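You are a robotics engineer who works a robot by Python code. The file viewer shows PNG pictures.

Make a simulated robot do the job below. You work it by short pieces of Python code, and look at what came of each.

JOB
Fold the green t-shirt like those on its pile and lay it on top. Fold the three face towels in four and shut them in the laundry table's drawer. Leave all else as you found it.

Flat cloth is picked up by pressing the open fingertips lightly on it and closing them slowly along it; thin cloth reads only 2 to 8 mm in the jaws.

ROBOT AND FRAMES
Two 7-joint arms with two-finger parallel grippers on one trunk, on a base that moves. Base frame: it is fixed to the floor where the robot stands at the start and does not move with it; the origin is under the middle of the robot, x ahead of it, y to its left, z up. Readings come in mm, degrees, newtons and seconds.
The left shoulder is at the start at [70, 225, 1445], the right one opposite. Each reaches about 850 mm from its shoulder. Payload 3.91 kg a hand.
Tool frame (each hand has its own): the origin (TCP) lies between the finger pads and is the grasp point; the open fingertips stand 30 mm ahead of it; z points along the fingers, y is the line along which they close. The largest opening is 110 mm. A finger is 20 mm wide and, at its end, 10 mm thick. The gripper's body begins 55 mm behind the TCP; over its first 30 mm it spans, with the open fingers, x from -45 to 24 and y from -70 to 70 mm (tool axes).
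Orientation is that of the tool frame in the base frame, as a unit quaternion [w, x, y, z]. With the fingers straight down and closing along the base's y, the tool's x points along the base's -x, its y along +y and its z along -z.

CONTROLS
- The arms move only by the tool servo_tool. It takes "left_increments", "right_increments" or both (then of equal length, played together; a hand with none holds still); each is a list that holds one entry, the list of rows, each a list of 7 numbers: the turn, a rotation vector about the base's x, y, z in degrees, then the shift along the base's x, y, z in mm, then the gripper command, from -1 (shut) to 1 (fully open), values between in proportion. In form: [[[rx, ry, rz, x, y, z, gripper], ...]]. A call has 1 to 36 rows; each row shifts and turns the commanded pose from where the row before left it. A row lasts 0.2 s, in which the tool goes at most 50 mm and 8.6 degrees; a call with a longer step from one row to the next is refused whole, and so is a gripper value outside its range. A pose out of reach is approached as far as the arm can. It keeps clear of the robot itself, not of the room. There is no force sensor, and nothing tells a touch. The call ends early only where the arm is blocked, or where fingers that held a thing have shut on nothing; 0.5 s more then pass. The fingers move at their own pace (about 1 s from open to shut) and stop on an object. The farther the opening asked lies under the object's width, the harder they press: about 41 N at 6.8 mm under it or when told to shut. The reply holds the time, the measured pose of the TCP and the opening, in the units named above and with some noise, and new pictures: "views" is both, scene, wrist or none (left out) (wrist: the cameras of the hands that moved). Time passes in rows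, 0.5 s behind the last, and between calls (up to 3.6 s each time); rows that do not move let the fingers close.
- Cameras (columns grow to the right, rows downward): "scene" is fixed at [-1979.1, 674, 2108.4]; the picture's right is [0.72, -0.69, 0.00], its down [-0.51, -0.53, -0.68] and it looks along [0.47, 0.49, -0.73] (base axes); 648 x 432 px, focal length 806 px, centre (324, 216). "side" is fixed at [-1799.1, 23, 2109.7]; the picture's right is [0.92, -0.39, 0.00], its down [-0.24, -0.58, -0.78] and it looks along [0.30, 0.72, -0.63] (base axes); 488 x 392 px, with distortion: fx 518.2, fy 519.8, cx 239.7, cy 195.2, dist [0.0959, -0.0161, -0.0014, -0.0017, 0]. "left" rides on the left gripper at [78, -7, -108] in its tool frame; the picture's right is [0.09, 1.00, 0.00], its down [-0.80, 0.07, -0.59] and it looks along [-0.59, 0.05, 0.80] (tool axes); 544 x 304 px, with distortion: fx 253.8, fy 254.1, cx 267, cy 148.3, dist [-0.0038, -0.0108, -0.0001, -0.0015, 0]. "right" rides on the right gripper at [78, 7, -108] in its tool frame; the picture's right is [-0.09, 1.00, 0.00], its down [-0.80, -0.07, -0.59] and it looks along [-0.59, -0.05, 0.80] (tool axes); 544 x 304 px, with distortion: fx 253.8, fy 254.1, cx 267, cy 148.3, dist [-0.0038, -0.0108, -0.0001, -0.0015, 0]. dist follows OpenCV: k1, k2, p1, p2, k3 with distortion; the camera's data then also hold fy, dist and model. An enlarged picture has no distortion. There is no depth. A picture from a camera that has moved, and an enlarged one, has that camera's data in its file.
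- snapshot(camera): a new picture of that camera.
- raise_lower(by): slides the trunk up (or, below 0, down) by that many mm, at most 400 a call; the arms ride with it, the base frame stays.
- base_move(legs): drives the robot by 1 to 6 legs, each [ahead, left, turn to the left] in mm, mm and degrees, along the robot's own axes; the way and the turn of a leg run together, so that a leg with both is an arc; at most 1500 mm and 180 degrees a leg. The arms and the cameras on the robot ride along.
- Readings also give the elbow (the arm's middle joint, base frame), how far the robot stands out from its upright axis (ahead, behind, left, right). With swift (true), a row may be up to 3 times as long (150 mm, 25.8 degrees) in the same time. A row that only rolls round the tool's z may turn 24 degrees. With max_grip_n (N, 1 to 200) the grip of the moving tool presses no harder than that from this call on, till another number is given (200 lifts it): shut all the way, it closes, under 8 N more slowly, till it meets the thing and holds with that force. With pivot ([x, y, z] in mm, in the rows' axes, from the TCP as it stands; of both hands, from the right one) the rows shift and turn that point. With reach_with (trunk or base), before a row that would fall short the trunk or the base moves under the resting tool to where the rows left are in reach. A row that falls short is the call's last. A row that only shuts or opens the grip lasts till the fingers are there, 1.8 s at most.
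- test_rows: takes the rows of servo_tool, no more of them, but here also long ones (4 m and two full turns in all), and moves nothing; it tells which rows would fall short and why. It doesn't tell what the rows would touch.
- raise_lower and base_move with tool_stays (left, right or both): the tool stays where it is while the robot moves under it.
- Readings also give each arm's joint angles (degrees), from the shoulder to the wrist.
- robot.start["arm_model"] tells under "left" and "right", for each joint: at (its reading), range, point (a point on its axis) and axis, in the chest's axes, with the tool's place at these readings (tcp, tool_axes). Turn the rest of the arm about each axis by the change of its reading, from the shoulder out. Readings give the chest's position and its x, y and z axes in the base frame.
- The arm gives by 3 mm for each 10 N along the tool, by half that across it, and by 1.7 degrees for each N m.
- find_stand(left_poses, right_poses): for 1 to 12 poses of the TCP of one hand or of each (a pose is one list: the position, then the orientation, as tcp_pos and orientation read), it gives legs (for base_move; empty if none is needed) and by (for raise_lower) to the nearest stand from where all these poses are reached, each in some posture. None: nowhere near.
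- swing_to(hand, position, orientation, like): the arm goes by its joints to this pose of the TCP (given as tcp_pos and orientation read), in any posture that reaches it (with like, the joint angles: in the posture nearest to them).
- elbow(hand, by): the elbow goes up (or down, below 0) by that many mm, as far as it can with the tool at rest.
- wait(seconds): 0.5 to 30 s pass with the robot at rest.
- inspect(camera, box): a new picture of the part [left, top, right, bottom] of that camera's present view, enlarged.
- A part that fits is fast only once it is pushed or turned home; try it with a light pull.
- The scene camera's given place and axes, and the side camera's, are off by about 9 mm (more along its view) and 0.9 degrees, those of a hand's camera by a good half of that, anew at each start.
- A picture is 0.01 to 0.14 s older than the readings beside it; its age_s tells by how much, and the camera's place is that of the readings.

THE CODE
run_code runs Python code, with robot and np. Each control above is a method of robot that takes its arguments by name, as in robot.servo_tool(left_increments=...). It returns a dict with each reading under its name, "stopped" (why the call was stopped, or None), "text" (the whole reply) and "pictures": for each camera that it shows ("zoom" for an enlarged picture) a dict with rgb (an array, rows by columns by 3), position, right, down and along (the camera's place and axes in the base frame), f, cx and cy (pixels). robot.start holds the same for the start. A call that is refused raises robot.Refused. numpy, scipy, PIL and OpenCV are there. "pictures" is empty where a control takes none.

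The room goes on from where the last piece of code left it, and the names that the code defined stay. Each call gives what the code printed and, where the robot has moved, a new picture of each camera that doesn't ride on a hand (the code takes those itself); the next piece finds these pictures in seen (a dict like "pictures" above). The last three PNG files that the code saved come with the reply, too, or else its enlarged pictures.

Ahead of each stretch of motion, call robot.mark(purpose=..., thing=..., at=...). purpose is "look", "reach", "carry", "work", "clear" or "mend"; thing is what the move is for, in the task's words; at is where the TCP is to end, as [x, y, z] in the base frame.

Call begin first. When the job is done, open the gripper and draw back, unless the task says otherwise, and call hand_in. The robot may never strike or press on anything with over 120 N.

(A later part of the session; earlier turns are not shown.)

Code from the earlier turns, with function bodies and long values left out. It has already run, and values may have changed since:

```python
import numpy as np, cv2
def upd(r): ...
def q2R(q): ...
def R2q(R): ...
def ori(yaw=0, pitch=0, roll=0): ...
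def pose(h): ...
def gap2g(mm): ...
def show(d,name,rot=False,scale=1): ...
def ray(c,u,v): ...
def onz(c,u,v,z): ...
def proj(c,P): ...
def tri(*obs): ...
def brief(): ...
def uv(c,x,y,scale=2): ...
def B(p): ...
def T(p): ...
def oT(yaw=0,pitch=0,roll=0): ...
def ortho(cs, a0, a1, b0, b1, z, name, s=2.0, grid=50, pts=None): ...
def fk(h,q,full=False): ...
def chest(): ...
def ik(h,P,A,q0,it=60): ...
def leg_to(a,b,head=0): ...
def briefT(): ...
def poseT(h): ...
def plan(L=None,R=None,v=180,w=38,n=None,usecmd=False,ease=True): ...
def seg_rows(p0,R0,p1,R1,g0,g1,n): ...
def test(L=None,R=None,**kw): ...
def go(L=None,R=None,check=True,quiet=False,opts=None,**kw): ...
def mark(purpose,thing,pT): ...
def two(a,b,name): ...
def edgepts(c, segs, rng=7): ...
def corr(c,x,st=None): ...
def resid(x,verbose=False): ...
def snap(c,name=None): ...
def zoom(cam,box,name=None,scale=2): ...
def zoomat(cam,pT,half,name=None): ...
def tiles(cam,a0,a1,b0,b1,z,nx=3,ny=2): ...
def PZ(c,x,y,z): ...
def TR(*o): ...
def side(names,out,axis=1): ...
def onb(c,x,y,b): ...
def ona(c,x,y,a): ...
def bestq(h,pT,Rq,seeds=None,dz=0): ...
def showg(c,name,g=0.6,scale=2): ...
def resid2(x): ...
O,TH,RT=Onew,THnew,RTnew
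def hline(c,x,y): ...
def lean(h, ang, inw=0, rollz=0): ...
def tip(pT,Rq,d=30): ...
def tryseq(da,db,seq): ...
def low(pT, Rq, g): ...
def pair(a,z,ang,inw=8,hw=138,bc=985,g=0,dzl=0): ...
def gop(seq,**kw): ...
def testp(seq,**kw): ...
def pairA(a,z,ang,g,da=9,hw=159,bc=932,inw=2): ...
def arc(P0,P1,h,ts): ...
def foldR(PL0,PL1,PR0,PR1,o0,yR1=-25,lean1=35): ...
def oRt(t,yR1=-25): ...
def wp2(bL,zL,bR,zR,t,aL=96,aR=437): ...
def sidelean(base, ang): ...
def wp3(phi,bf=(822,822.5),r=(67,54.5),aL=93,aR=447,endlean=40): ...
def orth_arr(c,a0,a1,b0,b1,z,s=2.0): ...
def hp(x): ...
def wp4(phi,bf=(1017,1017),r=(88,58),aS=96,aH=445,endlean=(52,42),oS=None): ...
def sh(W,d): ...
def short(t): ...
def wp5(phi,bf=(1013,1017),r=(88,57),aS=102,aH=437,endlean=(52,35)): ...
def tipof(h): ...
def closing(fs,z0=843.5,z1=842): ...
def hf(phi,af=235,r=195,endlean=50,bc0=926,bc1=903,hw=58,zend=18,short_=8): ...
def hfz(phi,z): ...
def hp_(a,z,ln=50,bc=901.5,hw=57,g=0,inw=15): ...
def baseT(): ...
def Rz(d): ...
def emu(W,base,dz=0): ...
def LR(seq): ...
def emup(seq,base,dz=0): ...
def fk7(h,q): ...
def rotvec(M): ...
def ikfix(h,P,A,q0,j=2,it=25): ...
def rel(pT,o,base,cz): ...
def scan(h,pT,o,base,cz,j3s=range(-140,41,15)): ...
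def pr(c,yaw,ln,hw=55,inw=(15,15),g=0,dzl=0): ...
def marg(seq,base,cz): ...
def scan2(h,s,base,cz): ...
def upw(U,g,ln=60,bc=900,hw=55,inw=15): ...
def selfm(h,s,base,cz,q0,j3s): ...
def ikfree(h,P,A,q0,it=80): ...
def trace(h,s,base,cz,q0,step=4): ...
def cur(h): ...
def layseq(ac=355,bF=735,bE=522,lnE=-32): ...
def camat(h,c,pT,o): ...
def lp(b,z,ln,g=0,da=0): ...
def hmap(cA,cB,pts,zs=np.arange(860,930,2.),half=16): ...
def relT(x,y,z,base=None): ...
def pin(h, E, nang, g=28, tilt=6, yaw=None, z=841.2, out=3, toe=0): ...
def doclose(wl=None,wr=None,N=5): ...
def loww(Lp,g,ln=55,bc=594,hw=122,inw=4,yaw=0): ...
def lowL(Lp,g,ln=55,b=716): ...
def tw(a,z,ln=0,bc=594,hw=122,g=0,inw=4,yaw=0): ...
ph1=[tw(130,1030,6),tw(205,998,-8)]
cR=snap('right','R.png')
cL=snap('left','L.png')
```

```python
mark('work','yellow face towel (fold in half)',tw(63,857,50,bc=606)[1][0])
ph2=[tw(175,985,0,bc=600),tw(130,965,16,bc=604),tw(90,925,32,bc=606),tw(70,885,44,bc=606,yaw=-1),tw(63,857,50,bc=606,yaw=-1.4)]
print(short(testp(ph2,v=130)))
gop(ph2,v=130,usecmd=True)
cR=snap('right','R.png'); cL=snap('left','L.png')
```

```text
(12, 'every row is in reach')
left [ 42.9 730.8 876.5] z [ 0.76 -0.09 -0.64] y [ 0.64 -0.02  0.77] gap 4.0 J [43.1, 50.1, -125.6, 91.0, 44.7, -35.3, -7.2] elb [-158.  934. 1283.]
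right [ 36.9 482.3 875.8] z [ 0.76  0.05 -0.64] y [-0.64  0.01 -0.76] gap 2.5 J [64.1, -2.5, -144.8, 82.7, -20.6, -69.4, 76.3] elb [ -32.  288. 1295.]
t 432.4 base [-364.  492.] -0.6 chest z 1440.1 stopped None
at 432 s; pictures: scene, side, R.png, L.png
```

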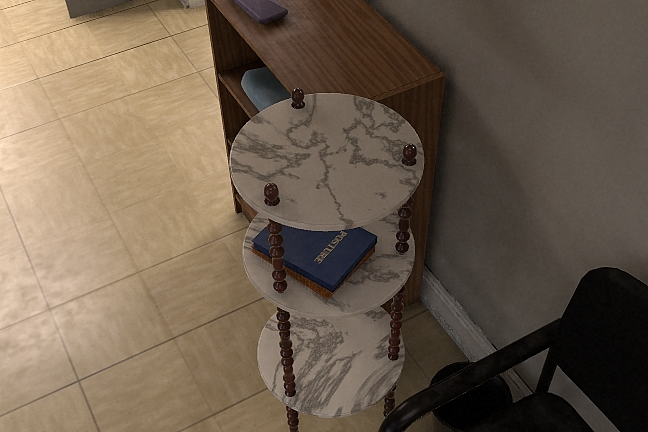

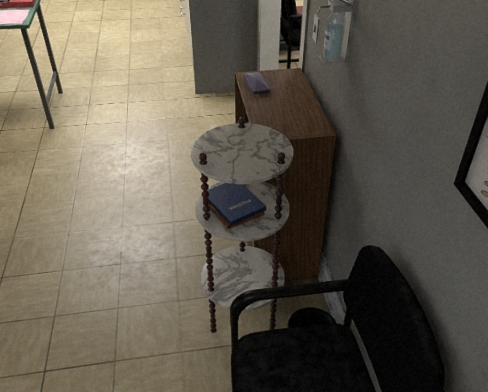

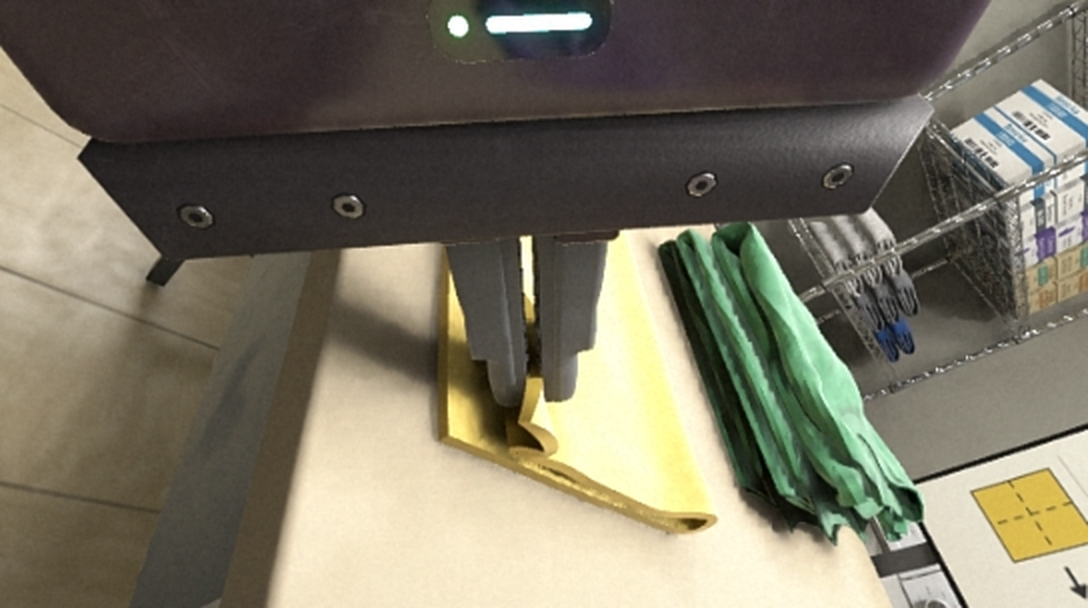

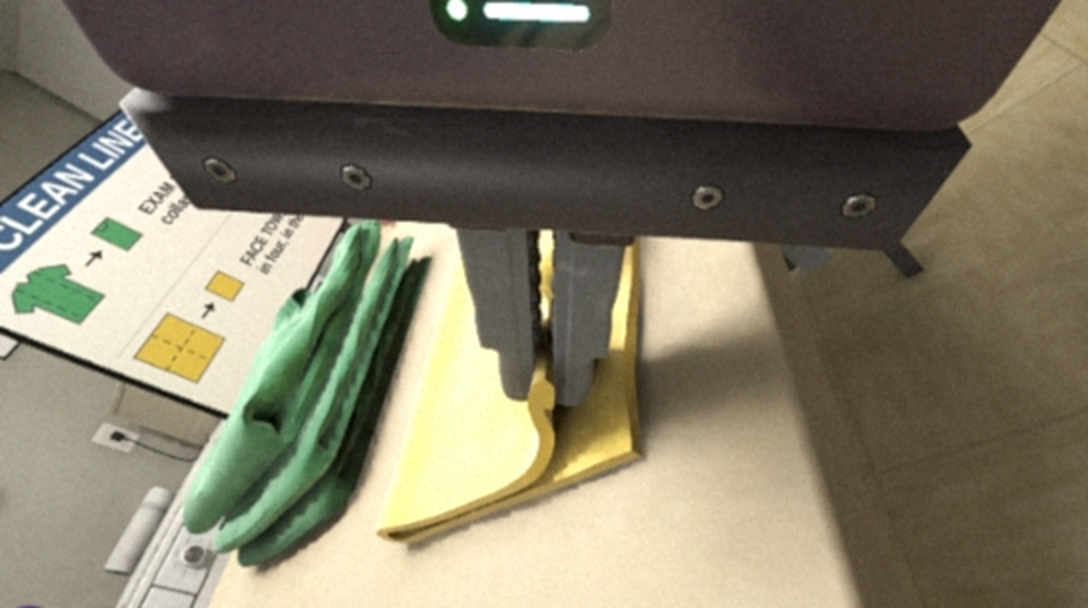

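```python
hr=PZ(cR,446,437,844); hl=PZ(cL,634,454,844); print('hem',hr,hl)
print('R bottom',PZ(cR,690,530,840),'fold',onb(cR,717,520,hr[1]-4),'L bottom',PZ(cL,405,543,840),'fold',onb(cL,378,535,hl[1]))
```

```text
hem [ 35.1 460.4 844. ] [ 41.7 757.8 844. ]
R bottom [181.6 459.4 840. ] fold [168.6 456.4 858.7] L bottom [178.1 752.3 840. ] fold [160.4 757.8 859.5]
at 432 s; pictures: none, as the robot has not moved
```

```python
mark('clear','yellow face towel',tw(60,960,15,bc=606,hw=150)[1][0])
gop([tw(64,861,50,bc=606,yaw=-1.4,g=16)],n=[3],quiet=True,usecmd=True)
gop([tw(30,880,48,bc=606,yaw=-1.4,g=16),tw(75,975,10,bc=606,hw=160,g=50,inw=0)],v=140)
cR=snap('right','R.png'); cL=snap('left','L.png')
ortho([cR],0,220,430,790,847,'oa.png',s=2.5,grid=25); ortho([cL],0,220,430,790,847,'ob.png',s=2.5,grid=25); side(['oa.png','ob.png'],'o1.png',0)
show(cR['rgb'],'R.png',True,2); show(cL['rgb'],'L.png',True,2)
```

```text
left [  68.7  766.1 1005.1] z [ 0.17 -0.   -0.99] y [0.99 0.   0.17] gap 49.5 J [66.7, 63.3, -96.0, 107.1, -58.3, -23.9, 38.0] elb [-150.  973. 1378.]
right [  70.2  445.8 1004.8] z [ 0.17  0.   -0.99] y [-0.99  0.01 -0.17] gap 49.5 J [76.3, 20.4, -106.8, 95.7, -66.5, -24.4, 73.4] elb [ -16.  176. 1367.]
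t 435.7 base [-364.  492.] -0.6 chest z 1440.4 stopped None
at 436 s; pictures: scene, side, o1.png, R.png, L.png
```

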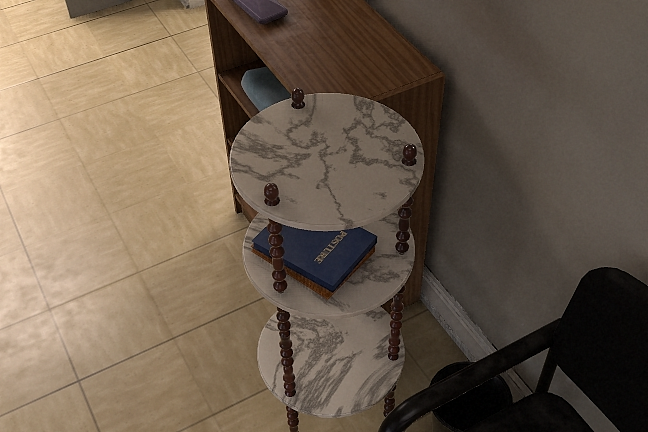

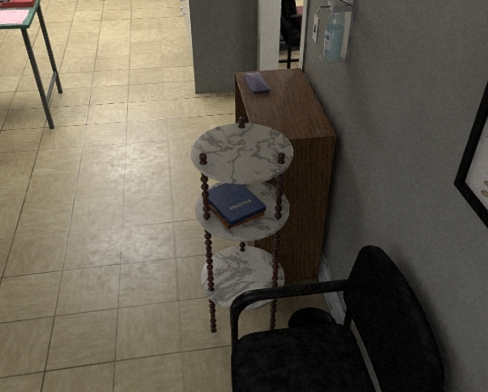

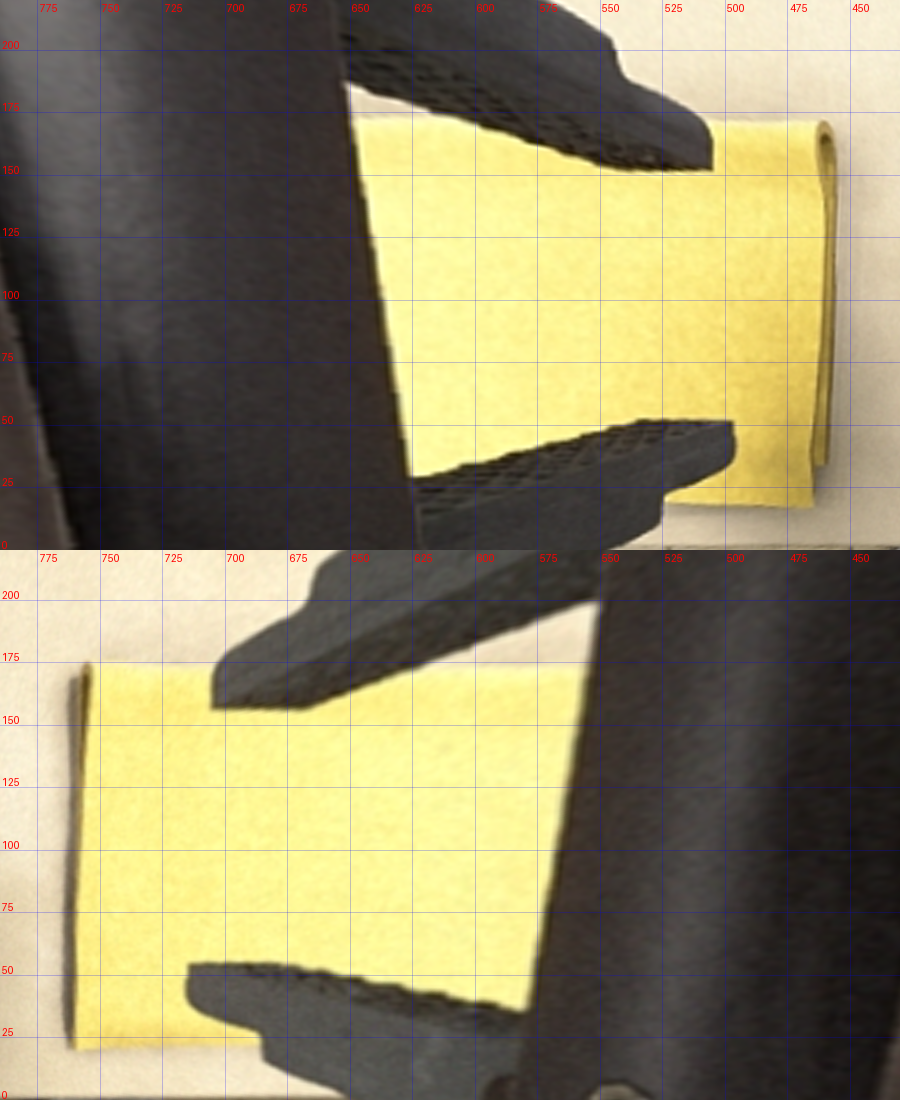

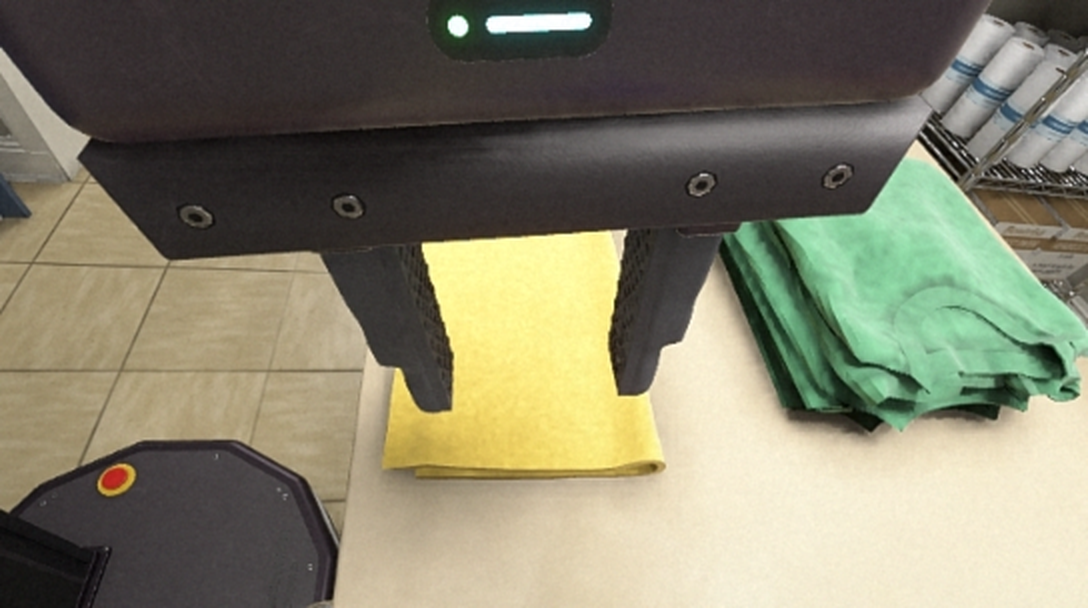

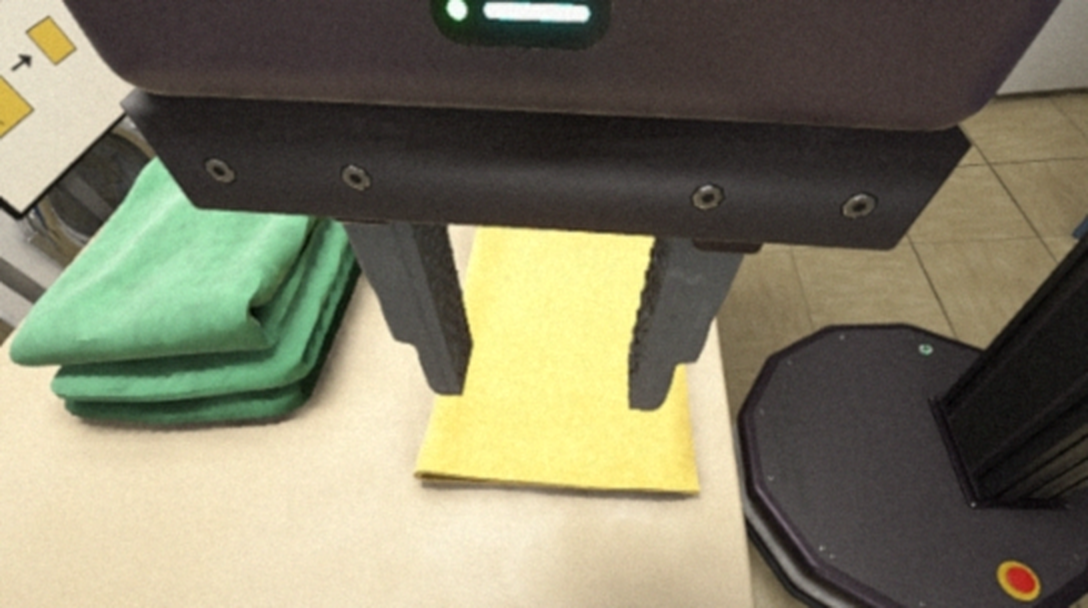

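```python
wL=pin('left',(90,459.5),-90,g=32,tilt=12,yaw=-180,z=843.3,toe=-4)
print((RT.inv()*wL()[1]).as_matrix().round(2))
om=oT(-135,-4)
Lw=[(tip([90,610,960],om),om,32),wL(0,55),wL(0,14)]
Rw=[(np.array([110,260,1080.]),oT(90,0),80),(np.array([140,90,1110.]),oT(90,0),95),(np.array([145,70,1110.]),oT(90,0),95)]
print(short(test(Lw+[wL()],Rw+[Rw[-1]],v=200)))
mark('reach','yellow face towel (right end)',wL()[0])
go(Lw,Rw,v=200)
cR=snap('right','R.png'); cL=snap('left','L.png')
```

```text
[[ 1.    0.    0.07]
 [-0.01 -0.98  0.21]
 [ 0.07 -0.21 -0.98]]
(17, 'every row is in reach')
left [ 88.9 465.5 886.1] z [ 0.07  0.21 -0.98] y [ 0.   -0.98 -0.21] gap 31.5 J [63.7, -12.8, -118.1, 44.6, -65.7, -12.8, -25.9] elb [ -37.  629. 1304.]
right [ 145.2   69.8 1109.9] z [ 0.    0.01 -1.  ] y [-1. -0. -0.] gap 95.5 J [93.4, 60.8, -107.3, 79.7, -75.8, 4.3, 18.7] elb [-133.   12. 1444.]
t 440.3 base [-364.  492.] -0.6 chest z 1440.3 stopped None
at 440 s; pictures: scene, side, R.png, L.png
```

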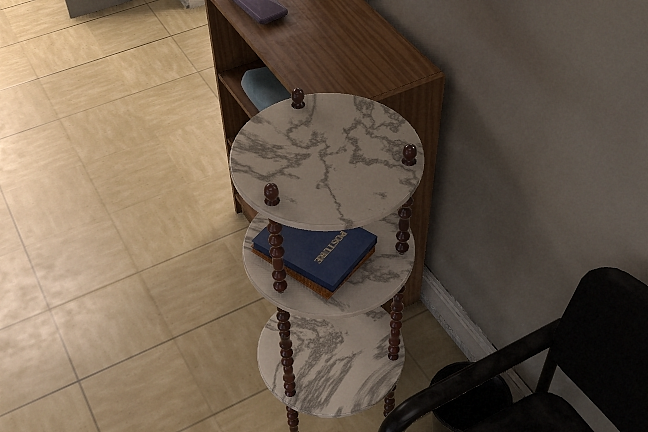

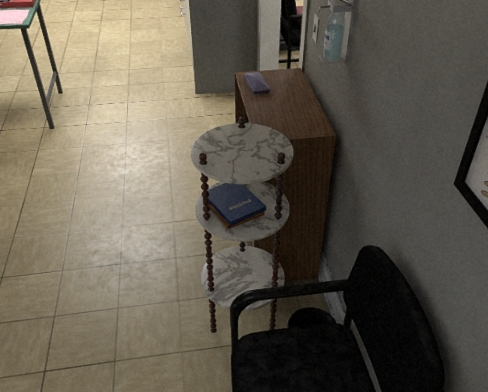

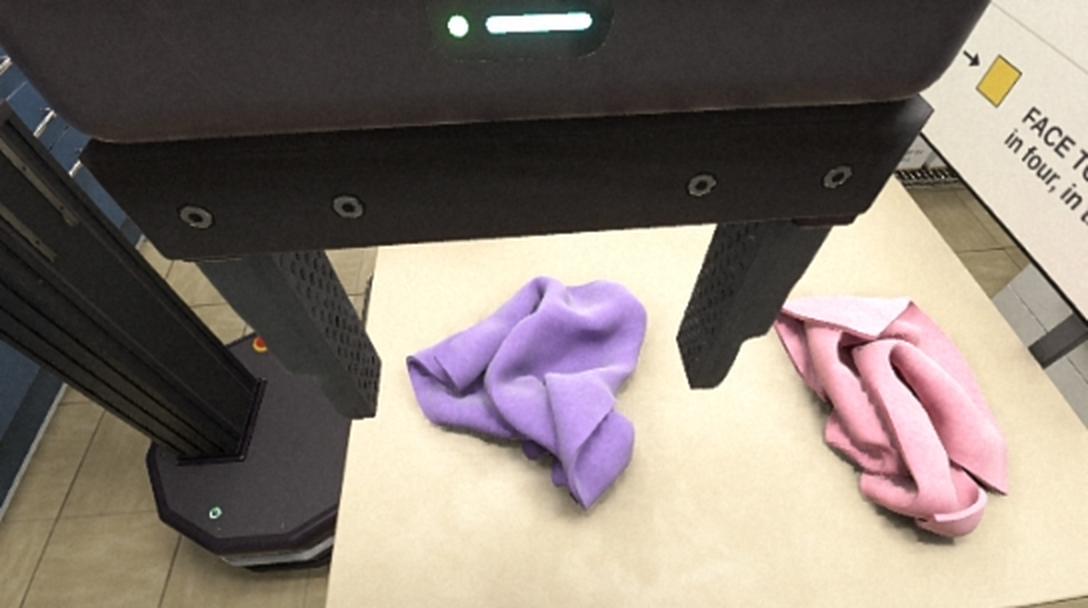

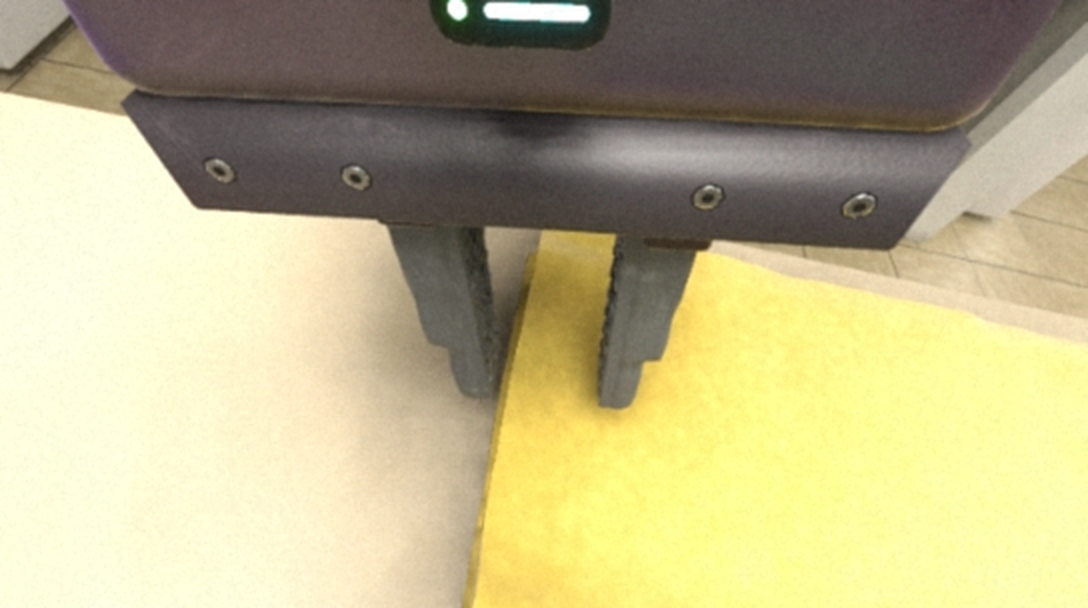

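```python
print(PZ(cL,497,400,841),PZ(cL,502,400,847))
zv2=zoomat('right',[150,200,865],72,'/tmp/zv2.png'); zp2=zoomat('right',[440,160,865],72,'/tmp/zp2.png'); cRv=cR
go([wL(0,5),wL()],None,v=50,quiet=True); print(tipof('left'))
doclose(wL,None,N=6); print(tipof('left'))
c2=zoomat('left',[100,485,848],50,'z2.png')
```

```text
[ 96.  459.6 841. ] [ 98.1 460.9 847. ]
[ 90.0719247  472.0510365  846.01422431]
left [ 87.9 478.9 874.3] z [ 0.06  0.21 -0.97] y [-0.   -0.98 -0.21] gap 8.5 J [62.6, -11.6, -118.9, 44.0, -64.4, -12.8, -27.3] elb [ -38.  636. 1298.]
right [ 145.    69.4 1109.7] z [ 0.    0.01 -1.  ] y [-1. -0. -0.] gap 95.5 J [93.4, 60.7, -107.3, 79.6, -75.8, 4.4, 18.6] elb [-133.   12. 1444.]
t 442.9 base [-364.  492.] -0.6 chest z 1440.4 stopped None
[ 89.80522131 485.2928533  845.05154195]
at 443 s; pictures: scene, side, zv2.png, zp2.png, z2.png
```

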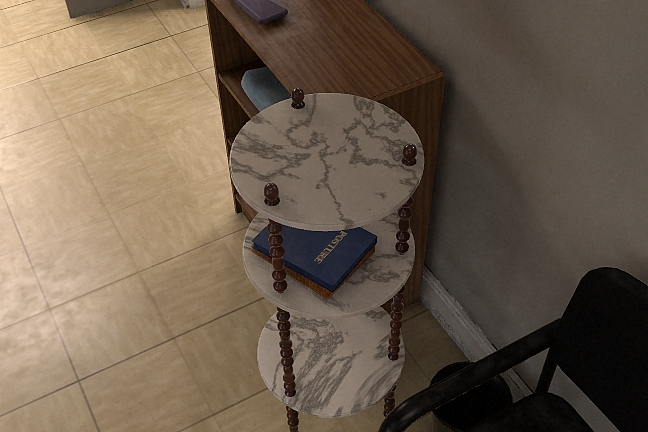

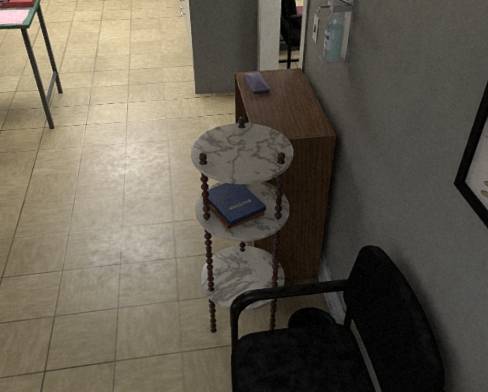

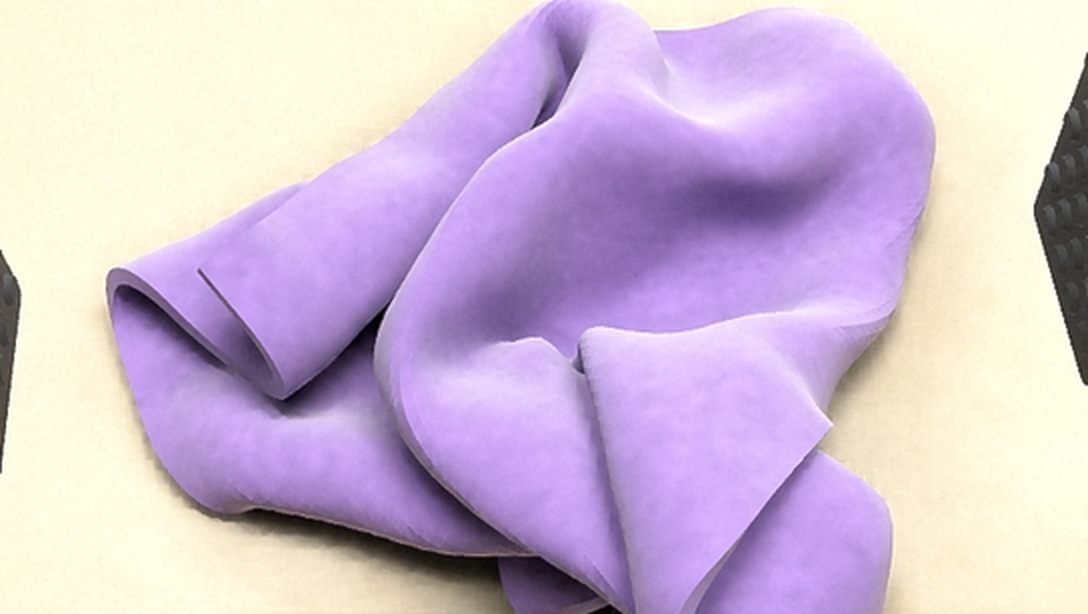

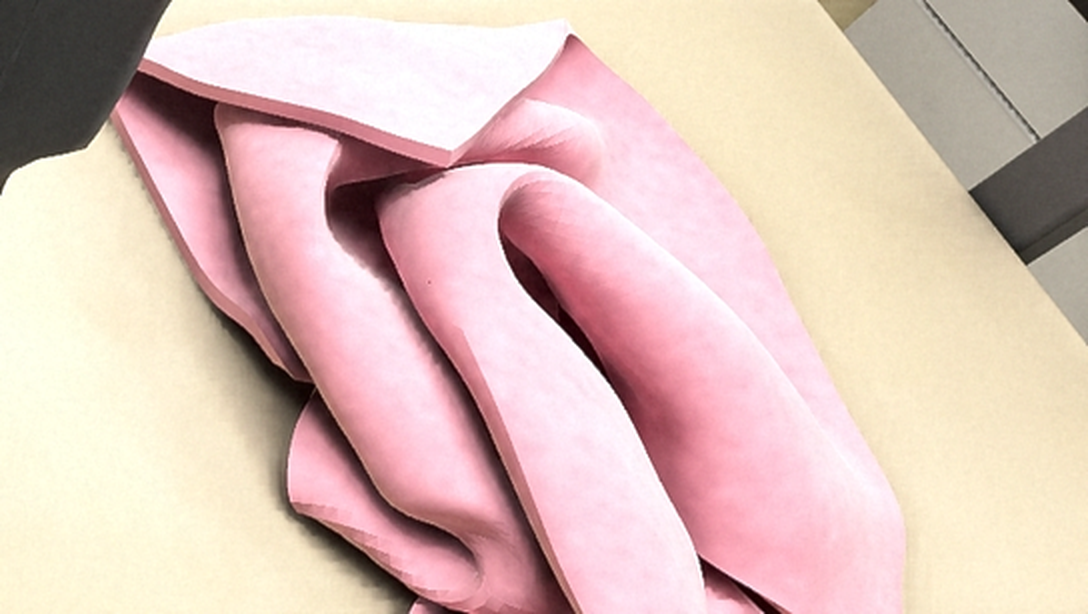

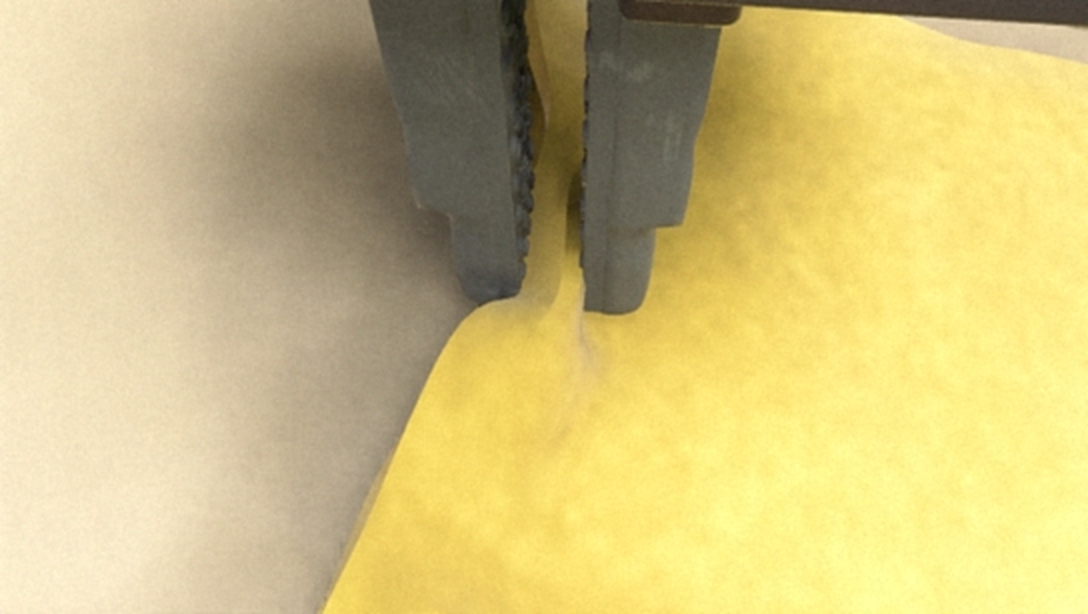

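```python
def f2(phi,a_=90,bf=602,r=117,endlean=42,zend=862,g=0):
    ph=np.radians(phi); ln=-12+(endlean+12)*phi/180; o=sidelean(oT(-180,-4),ln)
    return (tip([a_,bf-r*np.cos(ph),846+(zend-846)*phi/180+r*np.sin(ph)*0.97],o),o,g)
W=[f2(p) for p in [15,35,55,75,95,115,135,155,170,180]]
mark('work','yellow face towel (fold in four)',W[-1][0])
print(short(test(W,None,v=130)))
go(W,None,v=130,usecmd=True)
cL=snap('left','L.png')
ortho([cL],0,200,570,790,850,'o1.png',s=3.5,grid=25)
```

```text
(19, 'every row is in reach')
left [ 88.  740.8 885.6] z [ 0.07 -0.67 -0.74] y [-0.   -0.74  0.67] gap 8.5 J [55.0, 51.0, -108.3, 67.2, -19.9, 33.8, -64.6] elb [-126.  935. 1319.]
right [ 145.    70.3 1110. ] z [ 0.    0.01 -1.  ] y [-1. -0. -0.] gap 95.5 J [93.3, 60.8, -107.4, 79.3, -75.7, 4.5, 18.3] elb [-133.   12. 1444.]
t 447.2 base [-364.  492.] -0.6 chest z 1440.4 stopped None
at 447 s; pictures: scene, side, L.png, o1.png
```

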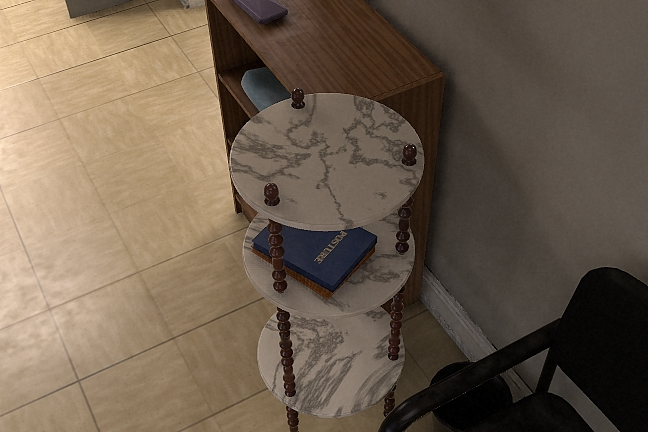

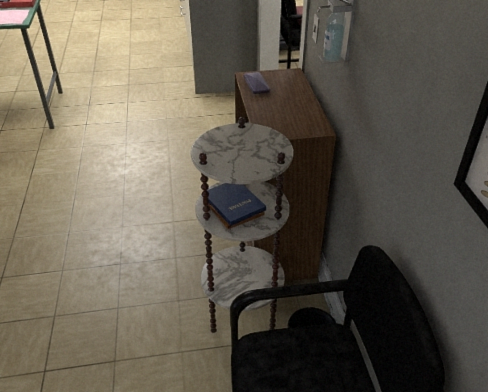

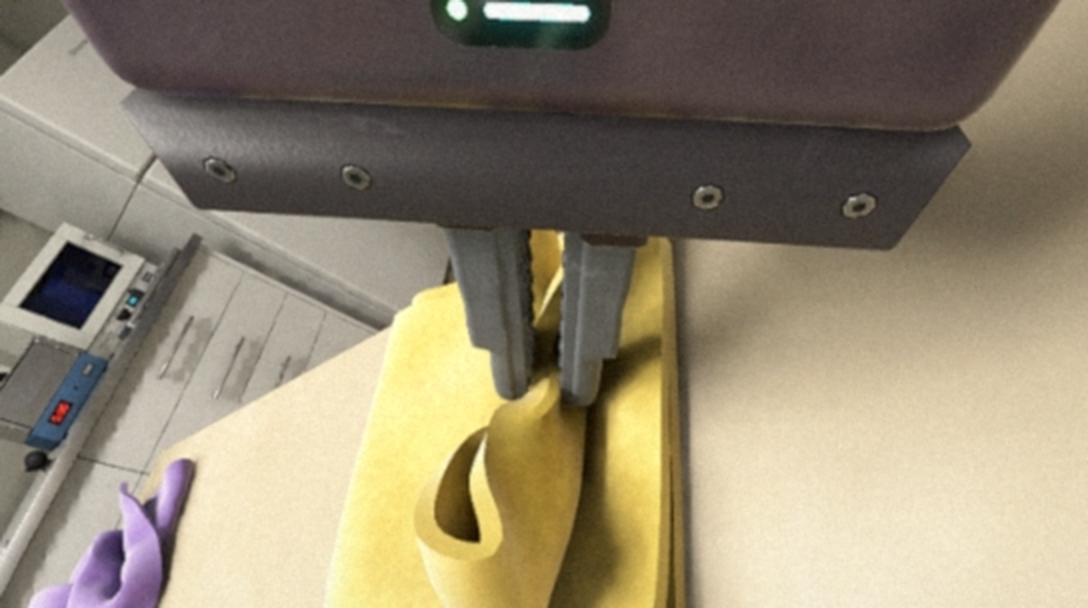

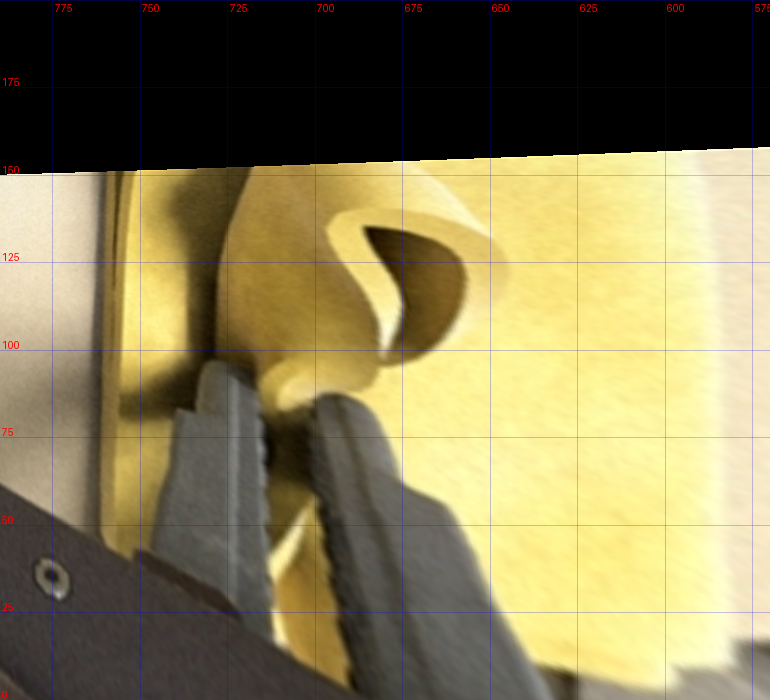

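```python
o=sidelean(oT(-180,-4),42); o2=sidelean(oT(-170,-4),25); o3=oT(-100,0)
mark('clear','yellow face towel',[100,800,1010])
go([(tip([90,720,867],o),o,20)],None,n=[3],quiet=True,usecmd=True)
go([(tip([90,752,876],o),o,20),(tip([92,778,915],o2),o2,30),(tip([100,800,985],o3),o3,70)],None,v=130)
cL=snap('left','L.png')
ortho([cL],0,200,570,790,855,'o1.png',s=3.5,grid=25)
```

```text
left [ 100.  800. 1015.] z [-0.   -0.01 -1.  ] y [ 0.99 -0.17 -0.  ] gap 70.2 J [75.4, 57.5, -100.4, 92.3, -67.2, -8.5, 24.5] elb [-118.  956. 1392.]
right [ 144.9   70.4 1109.8] z [ 0.    0.01 -1.  ] y [-1. -0. -0.] gap 95.5 J [93.3, 60.9, -107.3, 79.5, -75.7, 4.4, 18.4] elb [-133.   12. 1444.]
t 452.6 base [-364.  492.] -0.6 chest z 1440.2 stopped None
at 453 s; pictures: scene, side, L.png, o1.png
```

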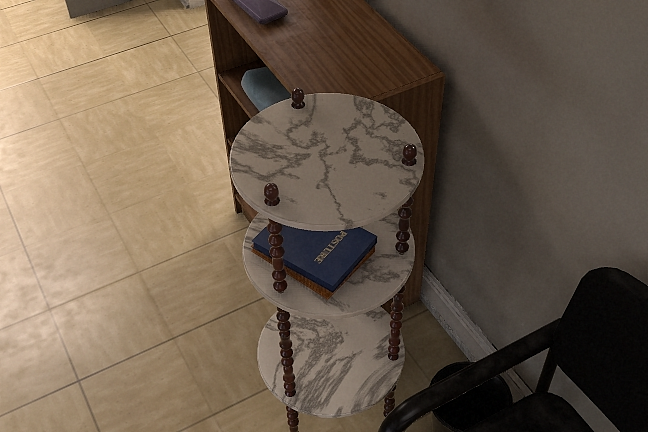

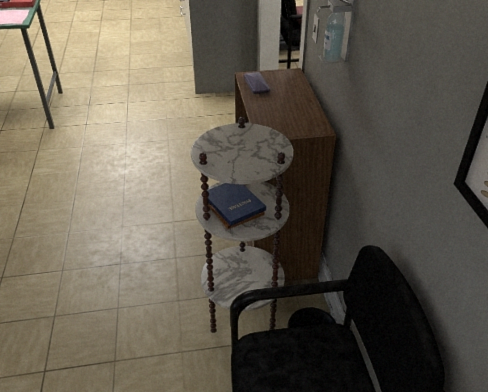

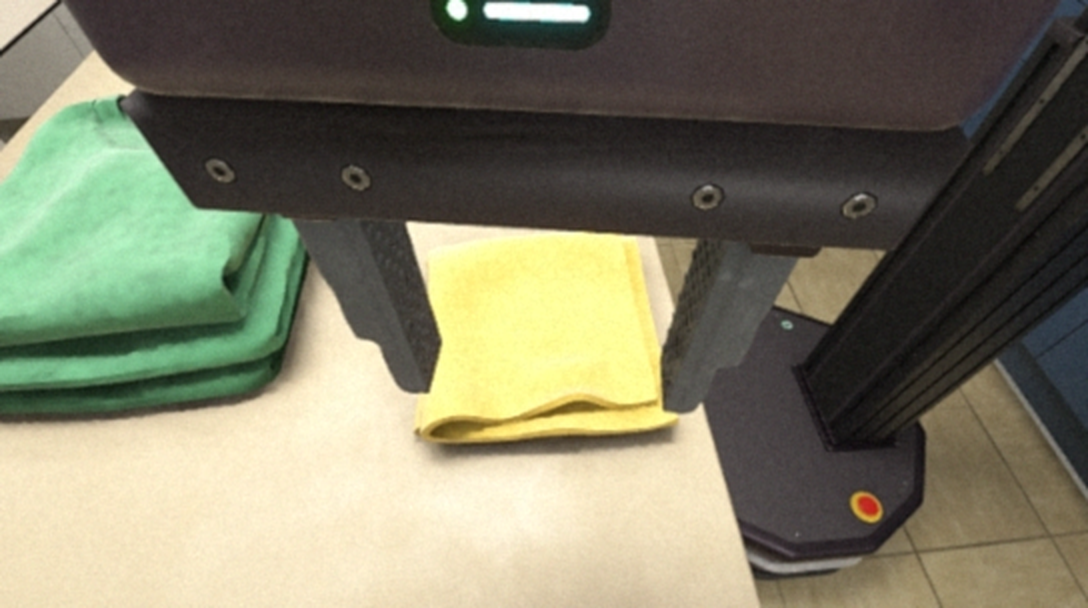

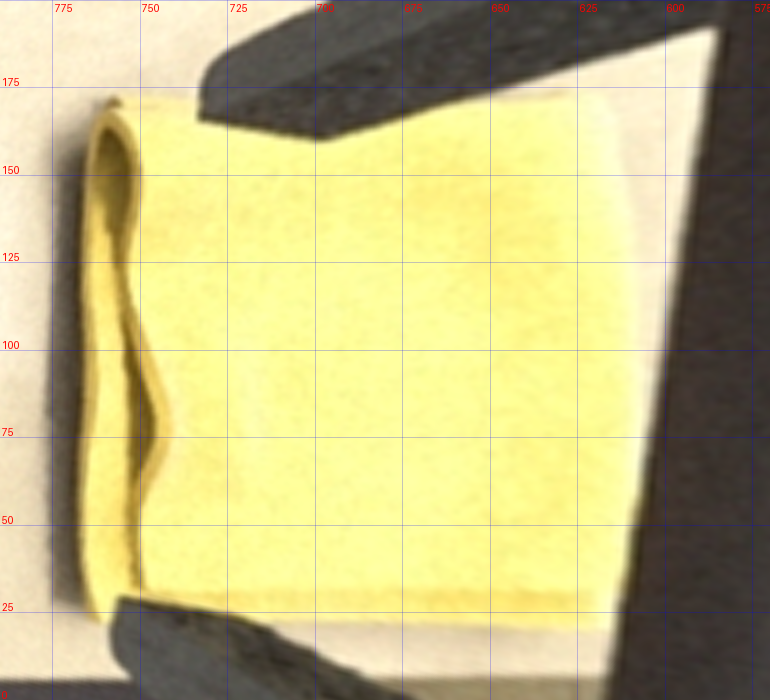

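```python
zv3=zoom('right',[390,260,680,530],'z1.png')
mark('reach','purple face towel',[150,200,900])
upd(robot.base_move(legs=[leg_to(-345,330,0)])); briefT()
cR=snap('right','R.png'); cL=snap('left','L.png')
```

```text
left [ 115.5  643.1 1015.6] z [-0. -0. -1.] y [ 0.99 -0.16 -0.  ] gap 70.2 J [75.5, 57.4, -100.4, 92.2, -67.3, -8.5, 24.4] elb [-106.  797. 1392.]
right [ 171.   -85.2 1108.7] z [-0.  0. -1.] y [-1.   -0.02  0.  ] gap 95.5 J [93.3, 60.8, -107.4, 79.6, -75.8, 4.2, 18.6] elb [-106. -148. 1444.]
t 454.7 base [-344.  329.] 0.5 chest z 1440.2 stopped None
at 455 s; pictures: scene, side, z1.png, R.png, L.png
```

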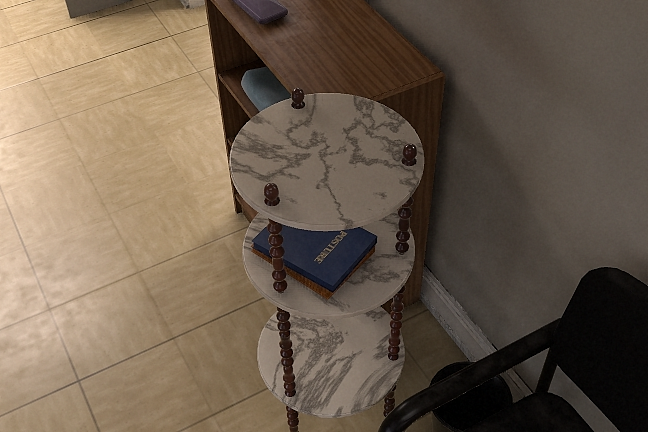

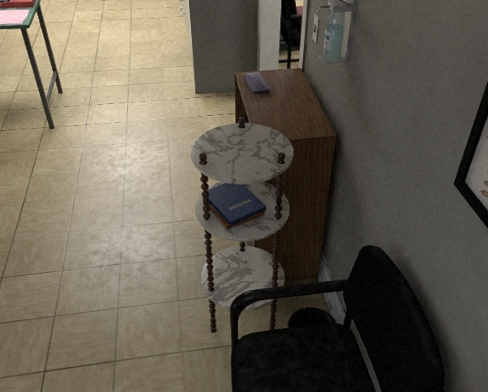

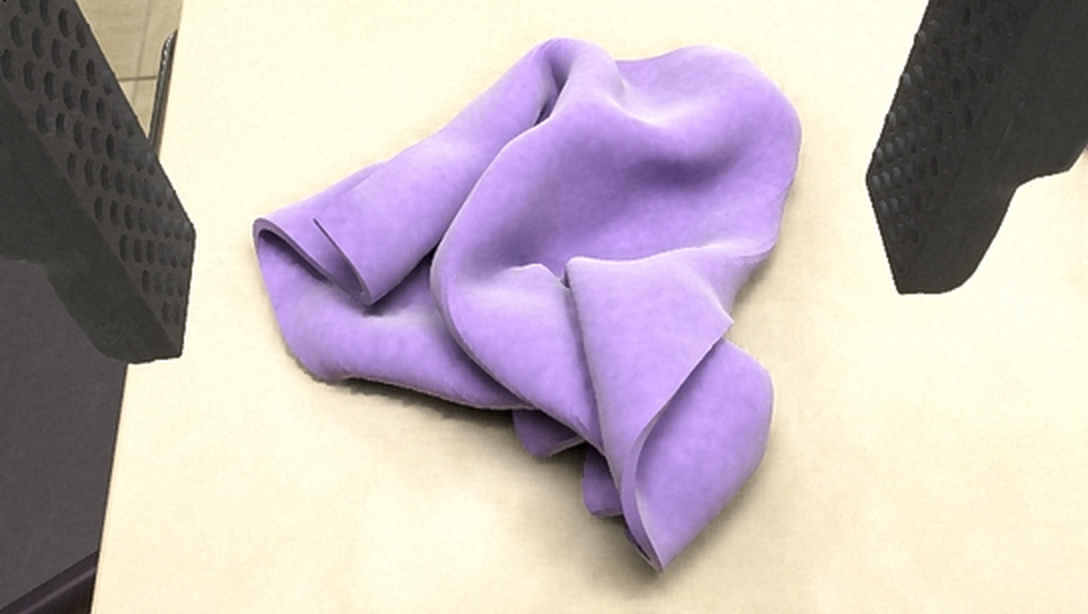

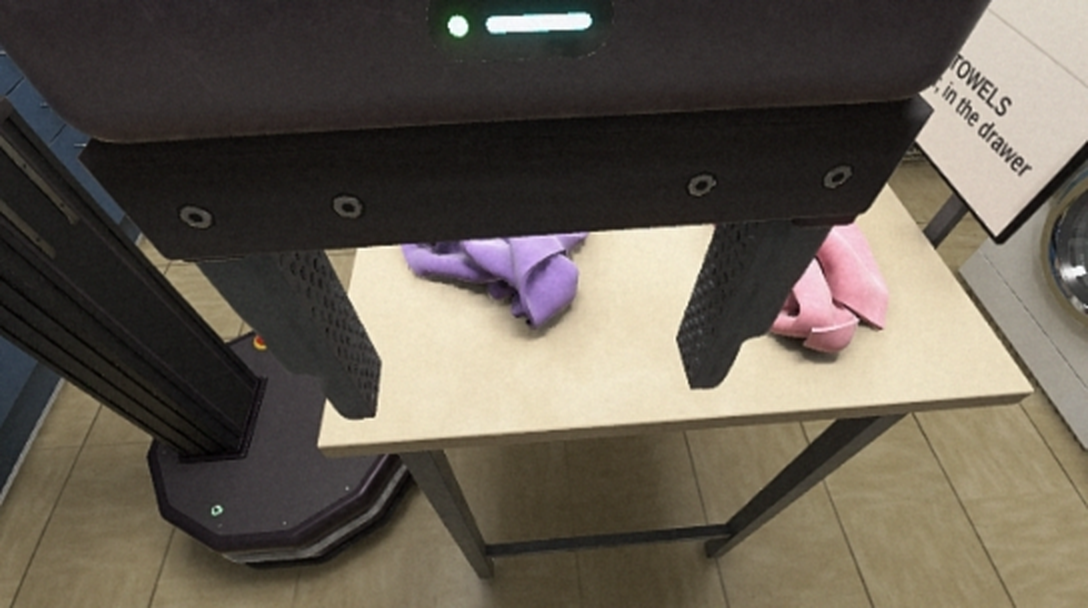

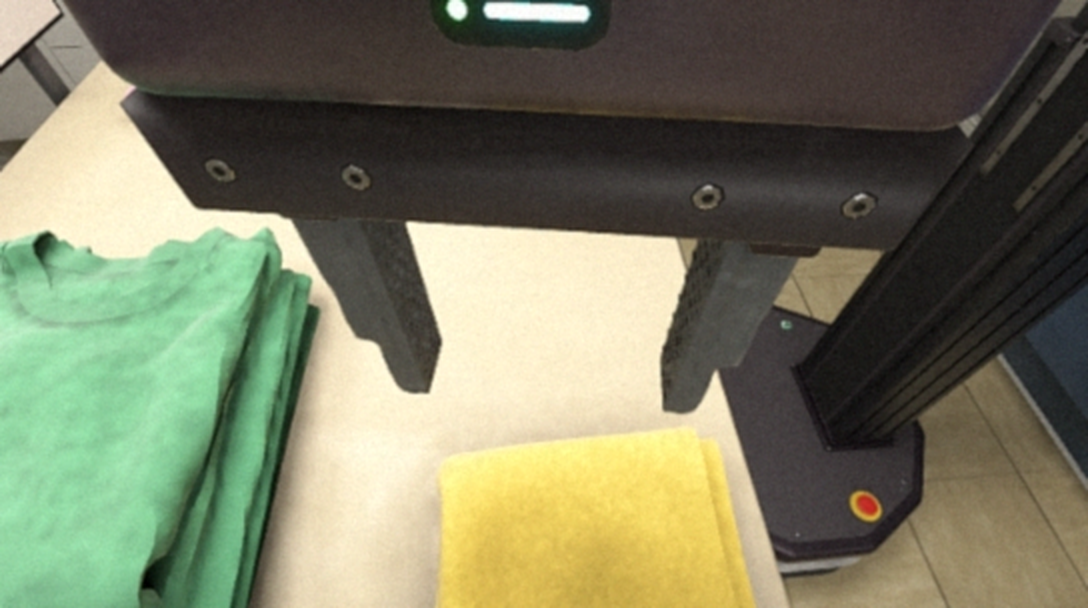

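```python
zv4=zoom('right',[440,230,620,340],'/tmp/zv4.png')
go([(np.array([115,350,1025.]),oT(-90,0),95)],[(np.array([170,70,1020.]),oT(90,4),95)],v=200)
cR=snap('right','R.png'); cL=snap('left','L.png')
zv5=zoomat('right',[145,195,870],100,'z1.png'); zv6=zoomat('left',[140,210,870],100,'z2.png')
```

```text
left [ 116.4  350.6 1024.5] z [ 0.  0. -1.] y [1. 0. 0.] gap 95.0 J [77.0, 14.0, -100.8, 82.1, -74.1, -11.0, 67.5] elb [  12.  610. 1370.]
right [ 170.7   68.2 1020.2] z [ 0.    0.06 -1.  ] y [-1. -0. -0.] gap 95.5 J [80.3, 46.2, -104.7, 82.9, -65.1, -1.3, 36.9] elb [ -52.  -98. 1397.]
t 457.3 base [-344.  329.] 0.5 chest z 1439.7 stopped None
at 457 s; pictures: scene, side, L.png, z1.png, z2.png
```

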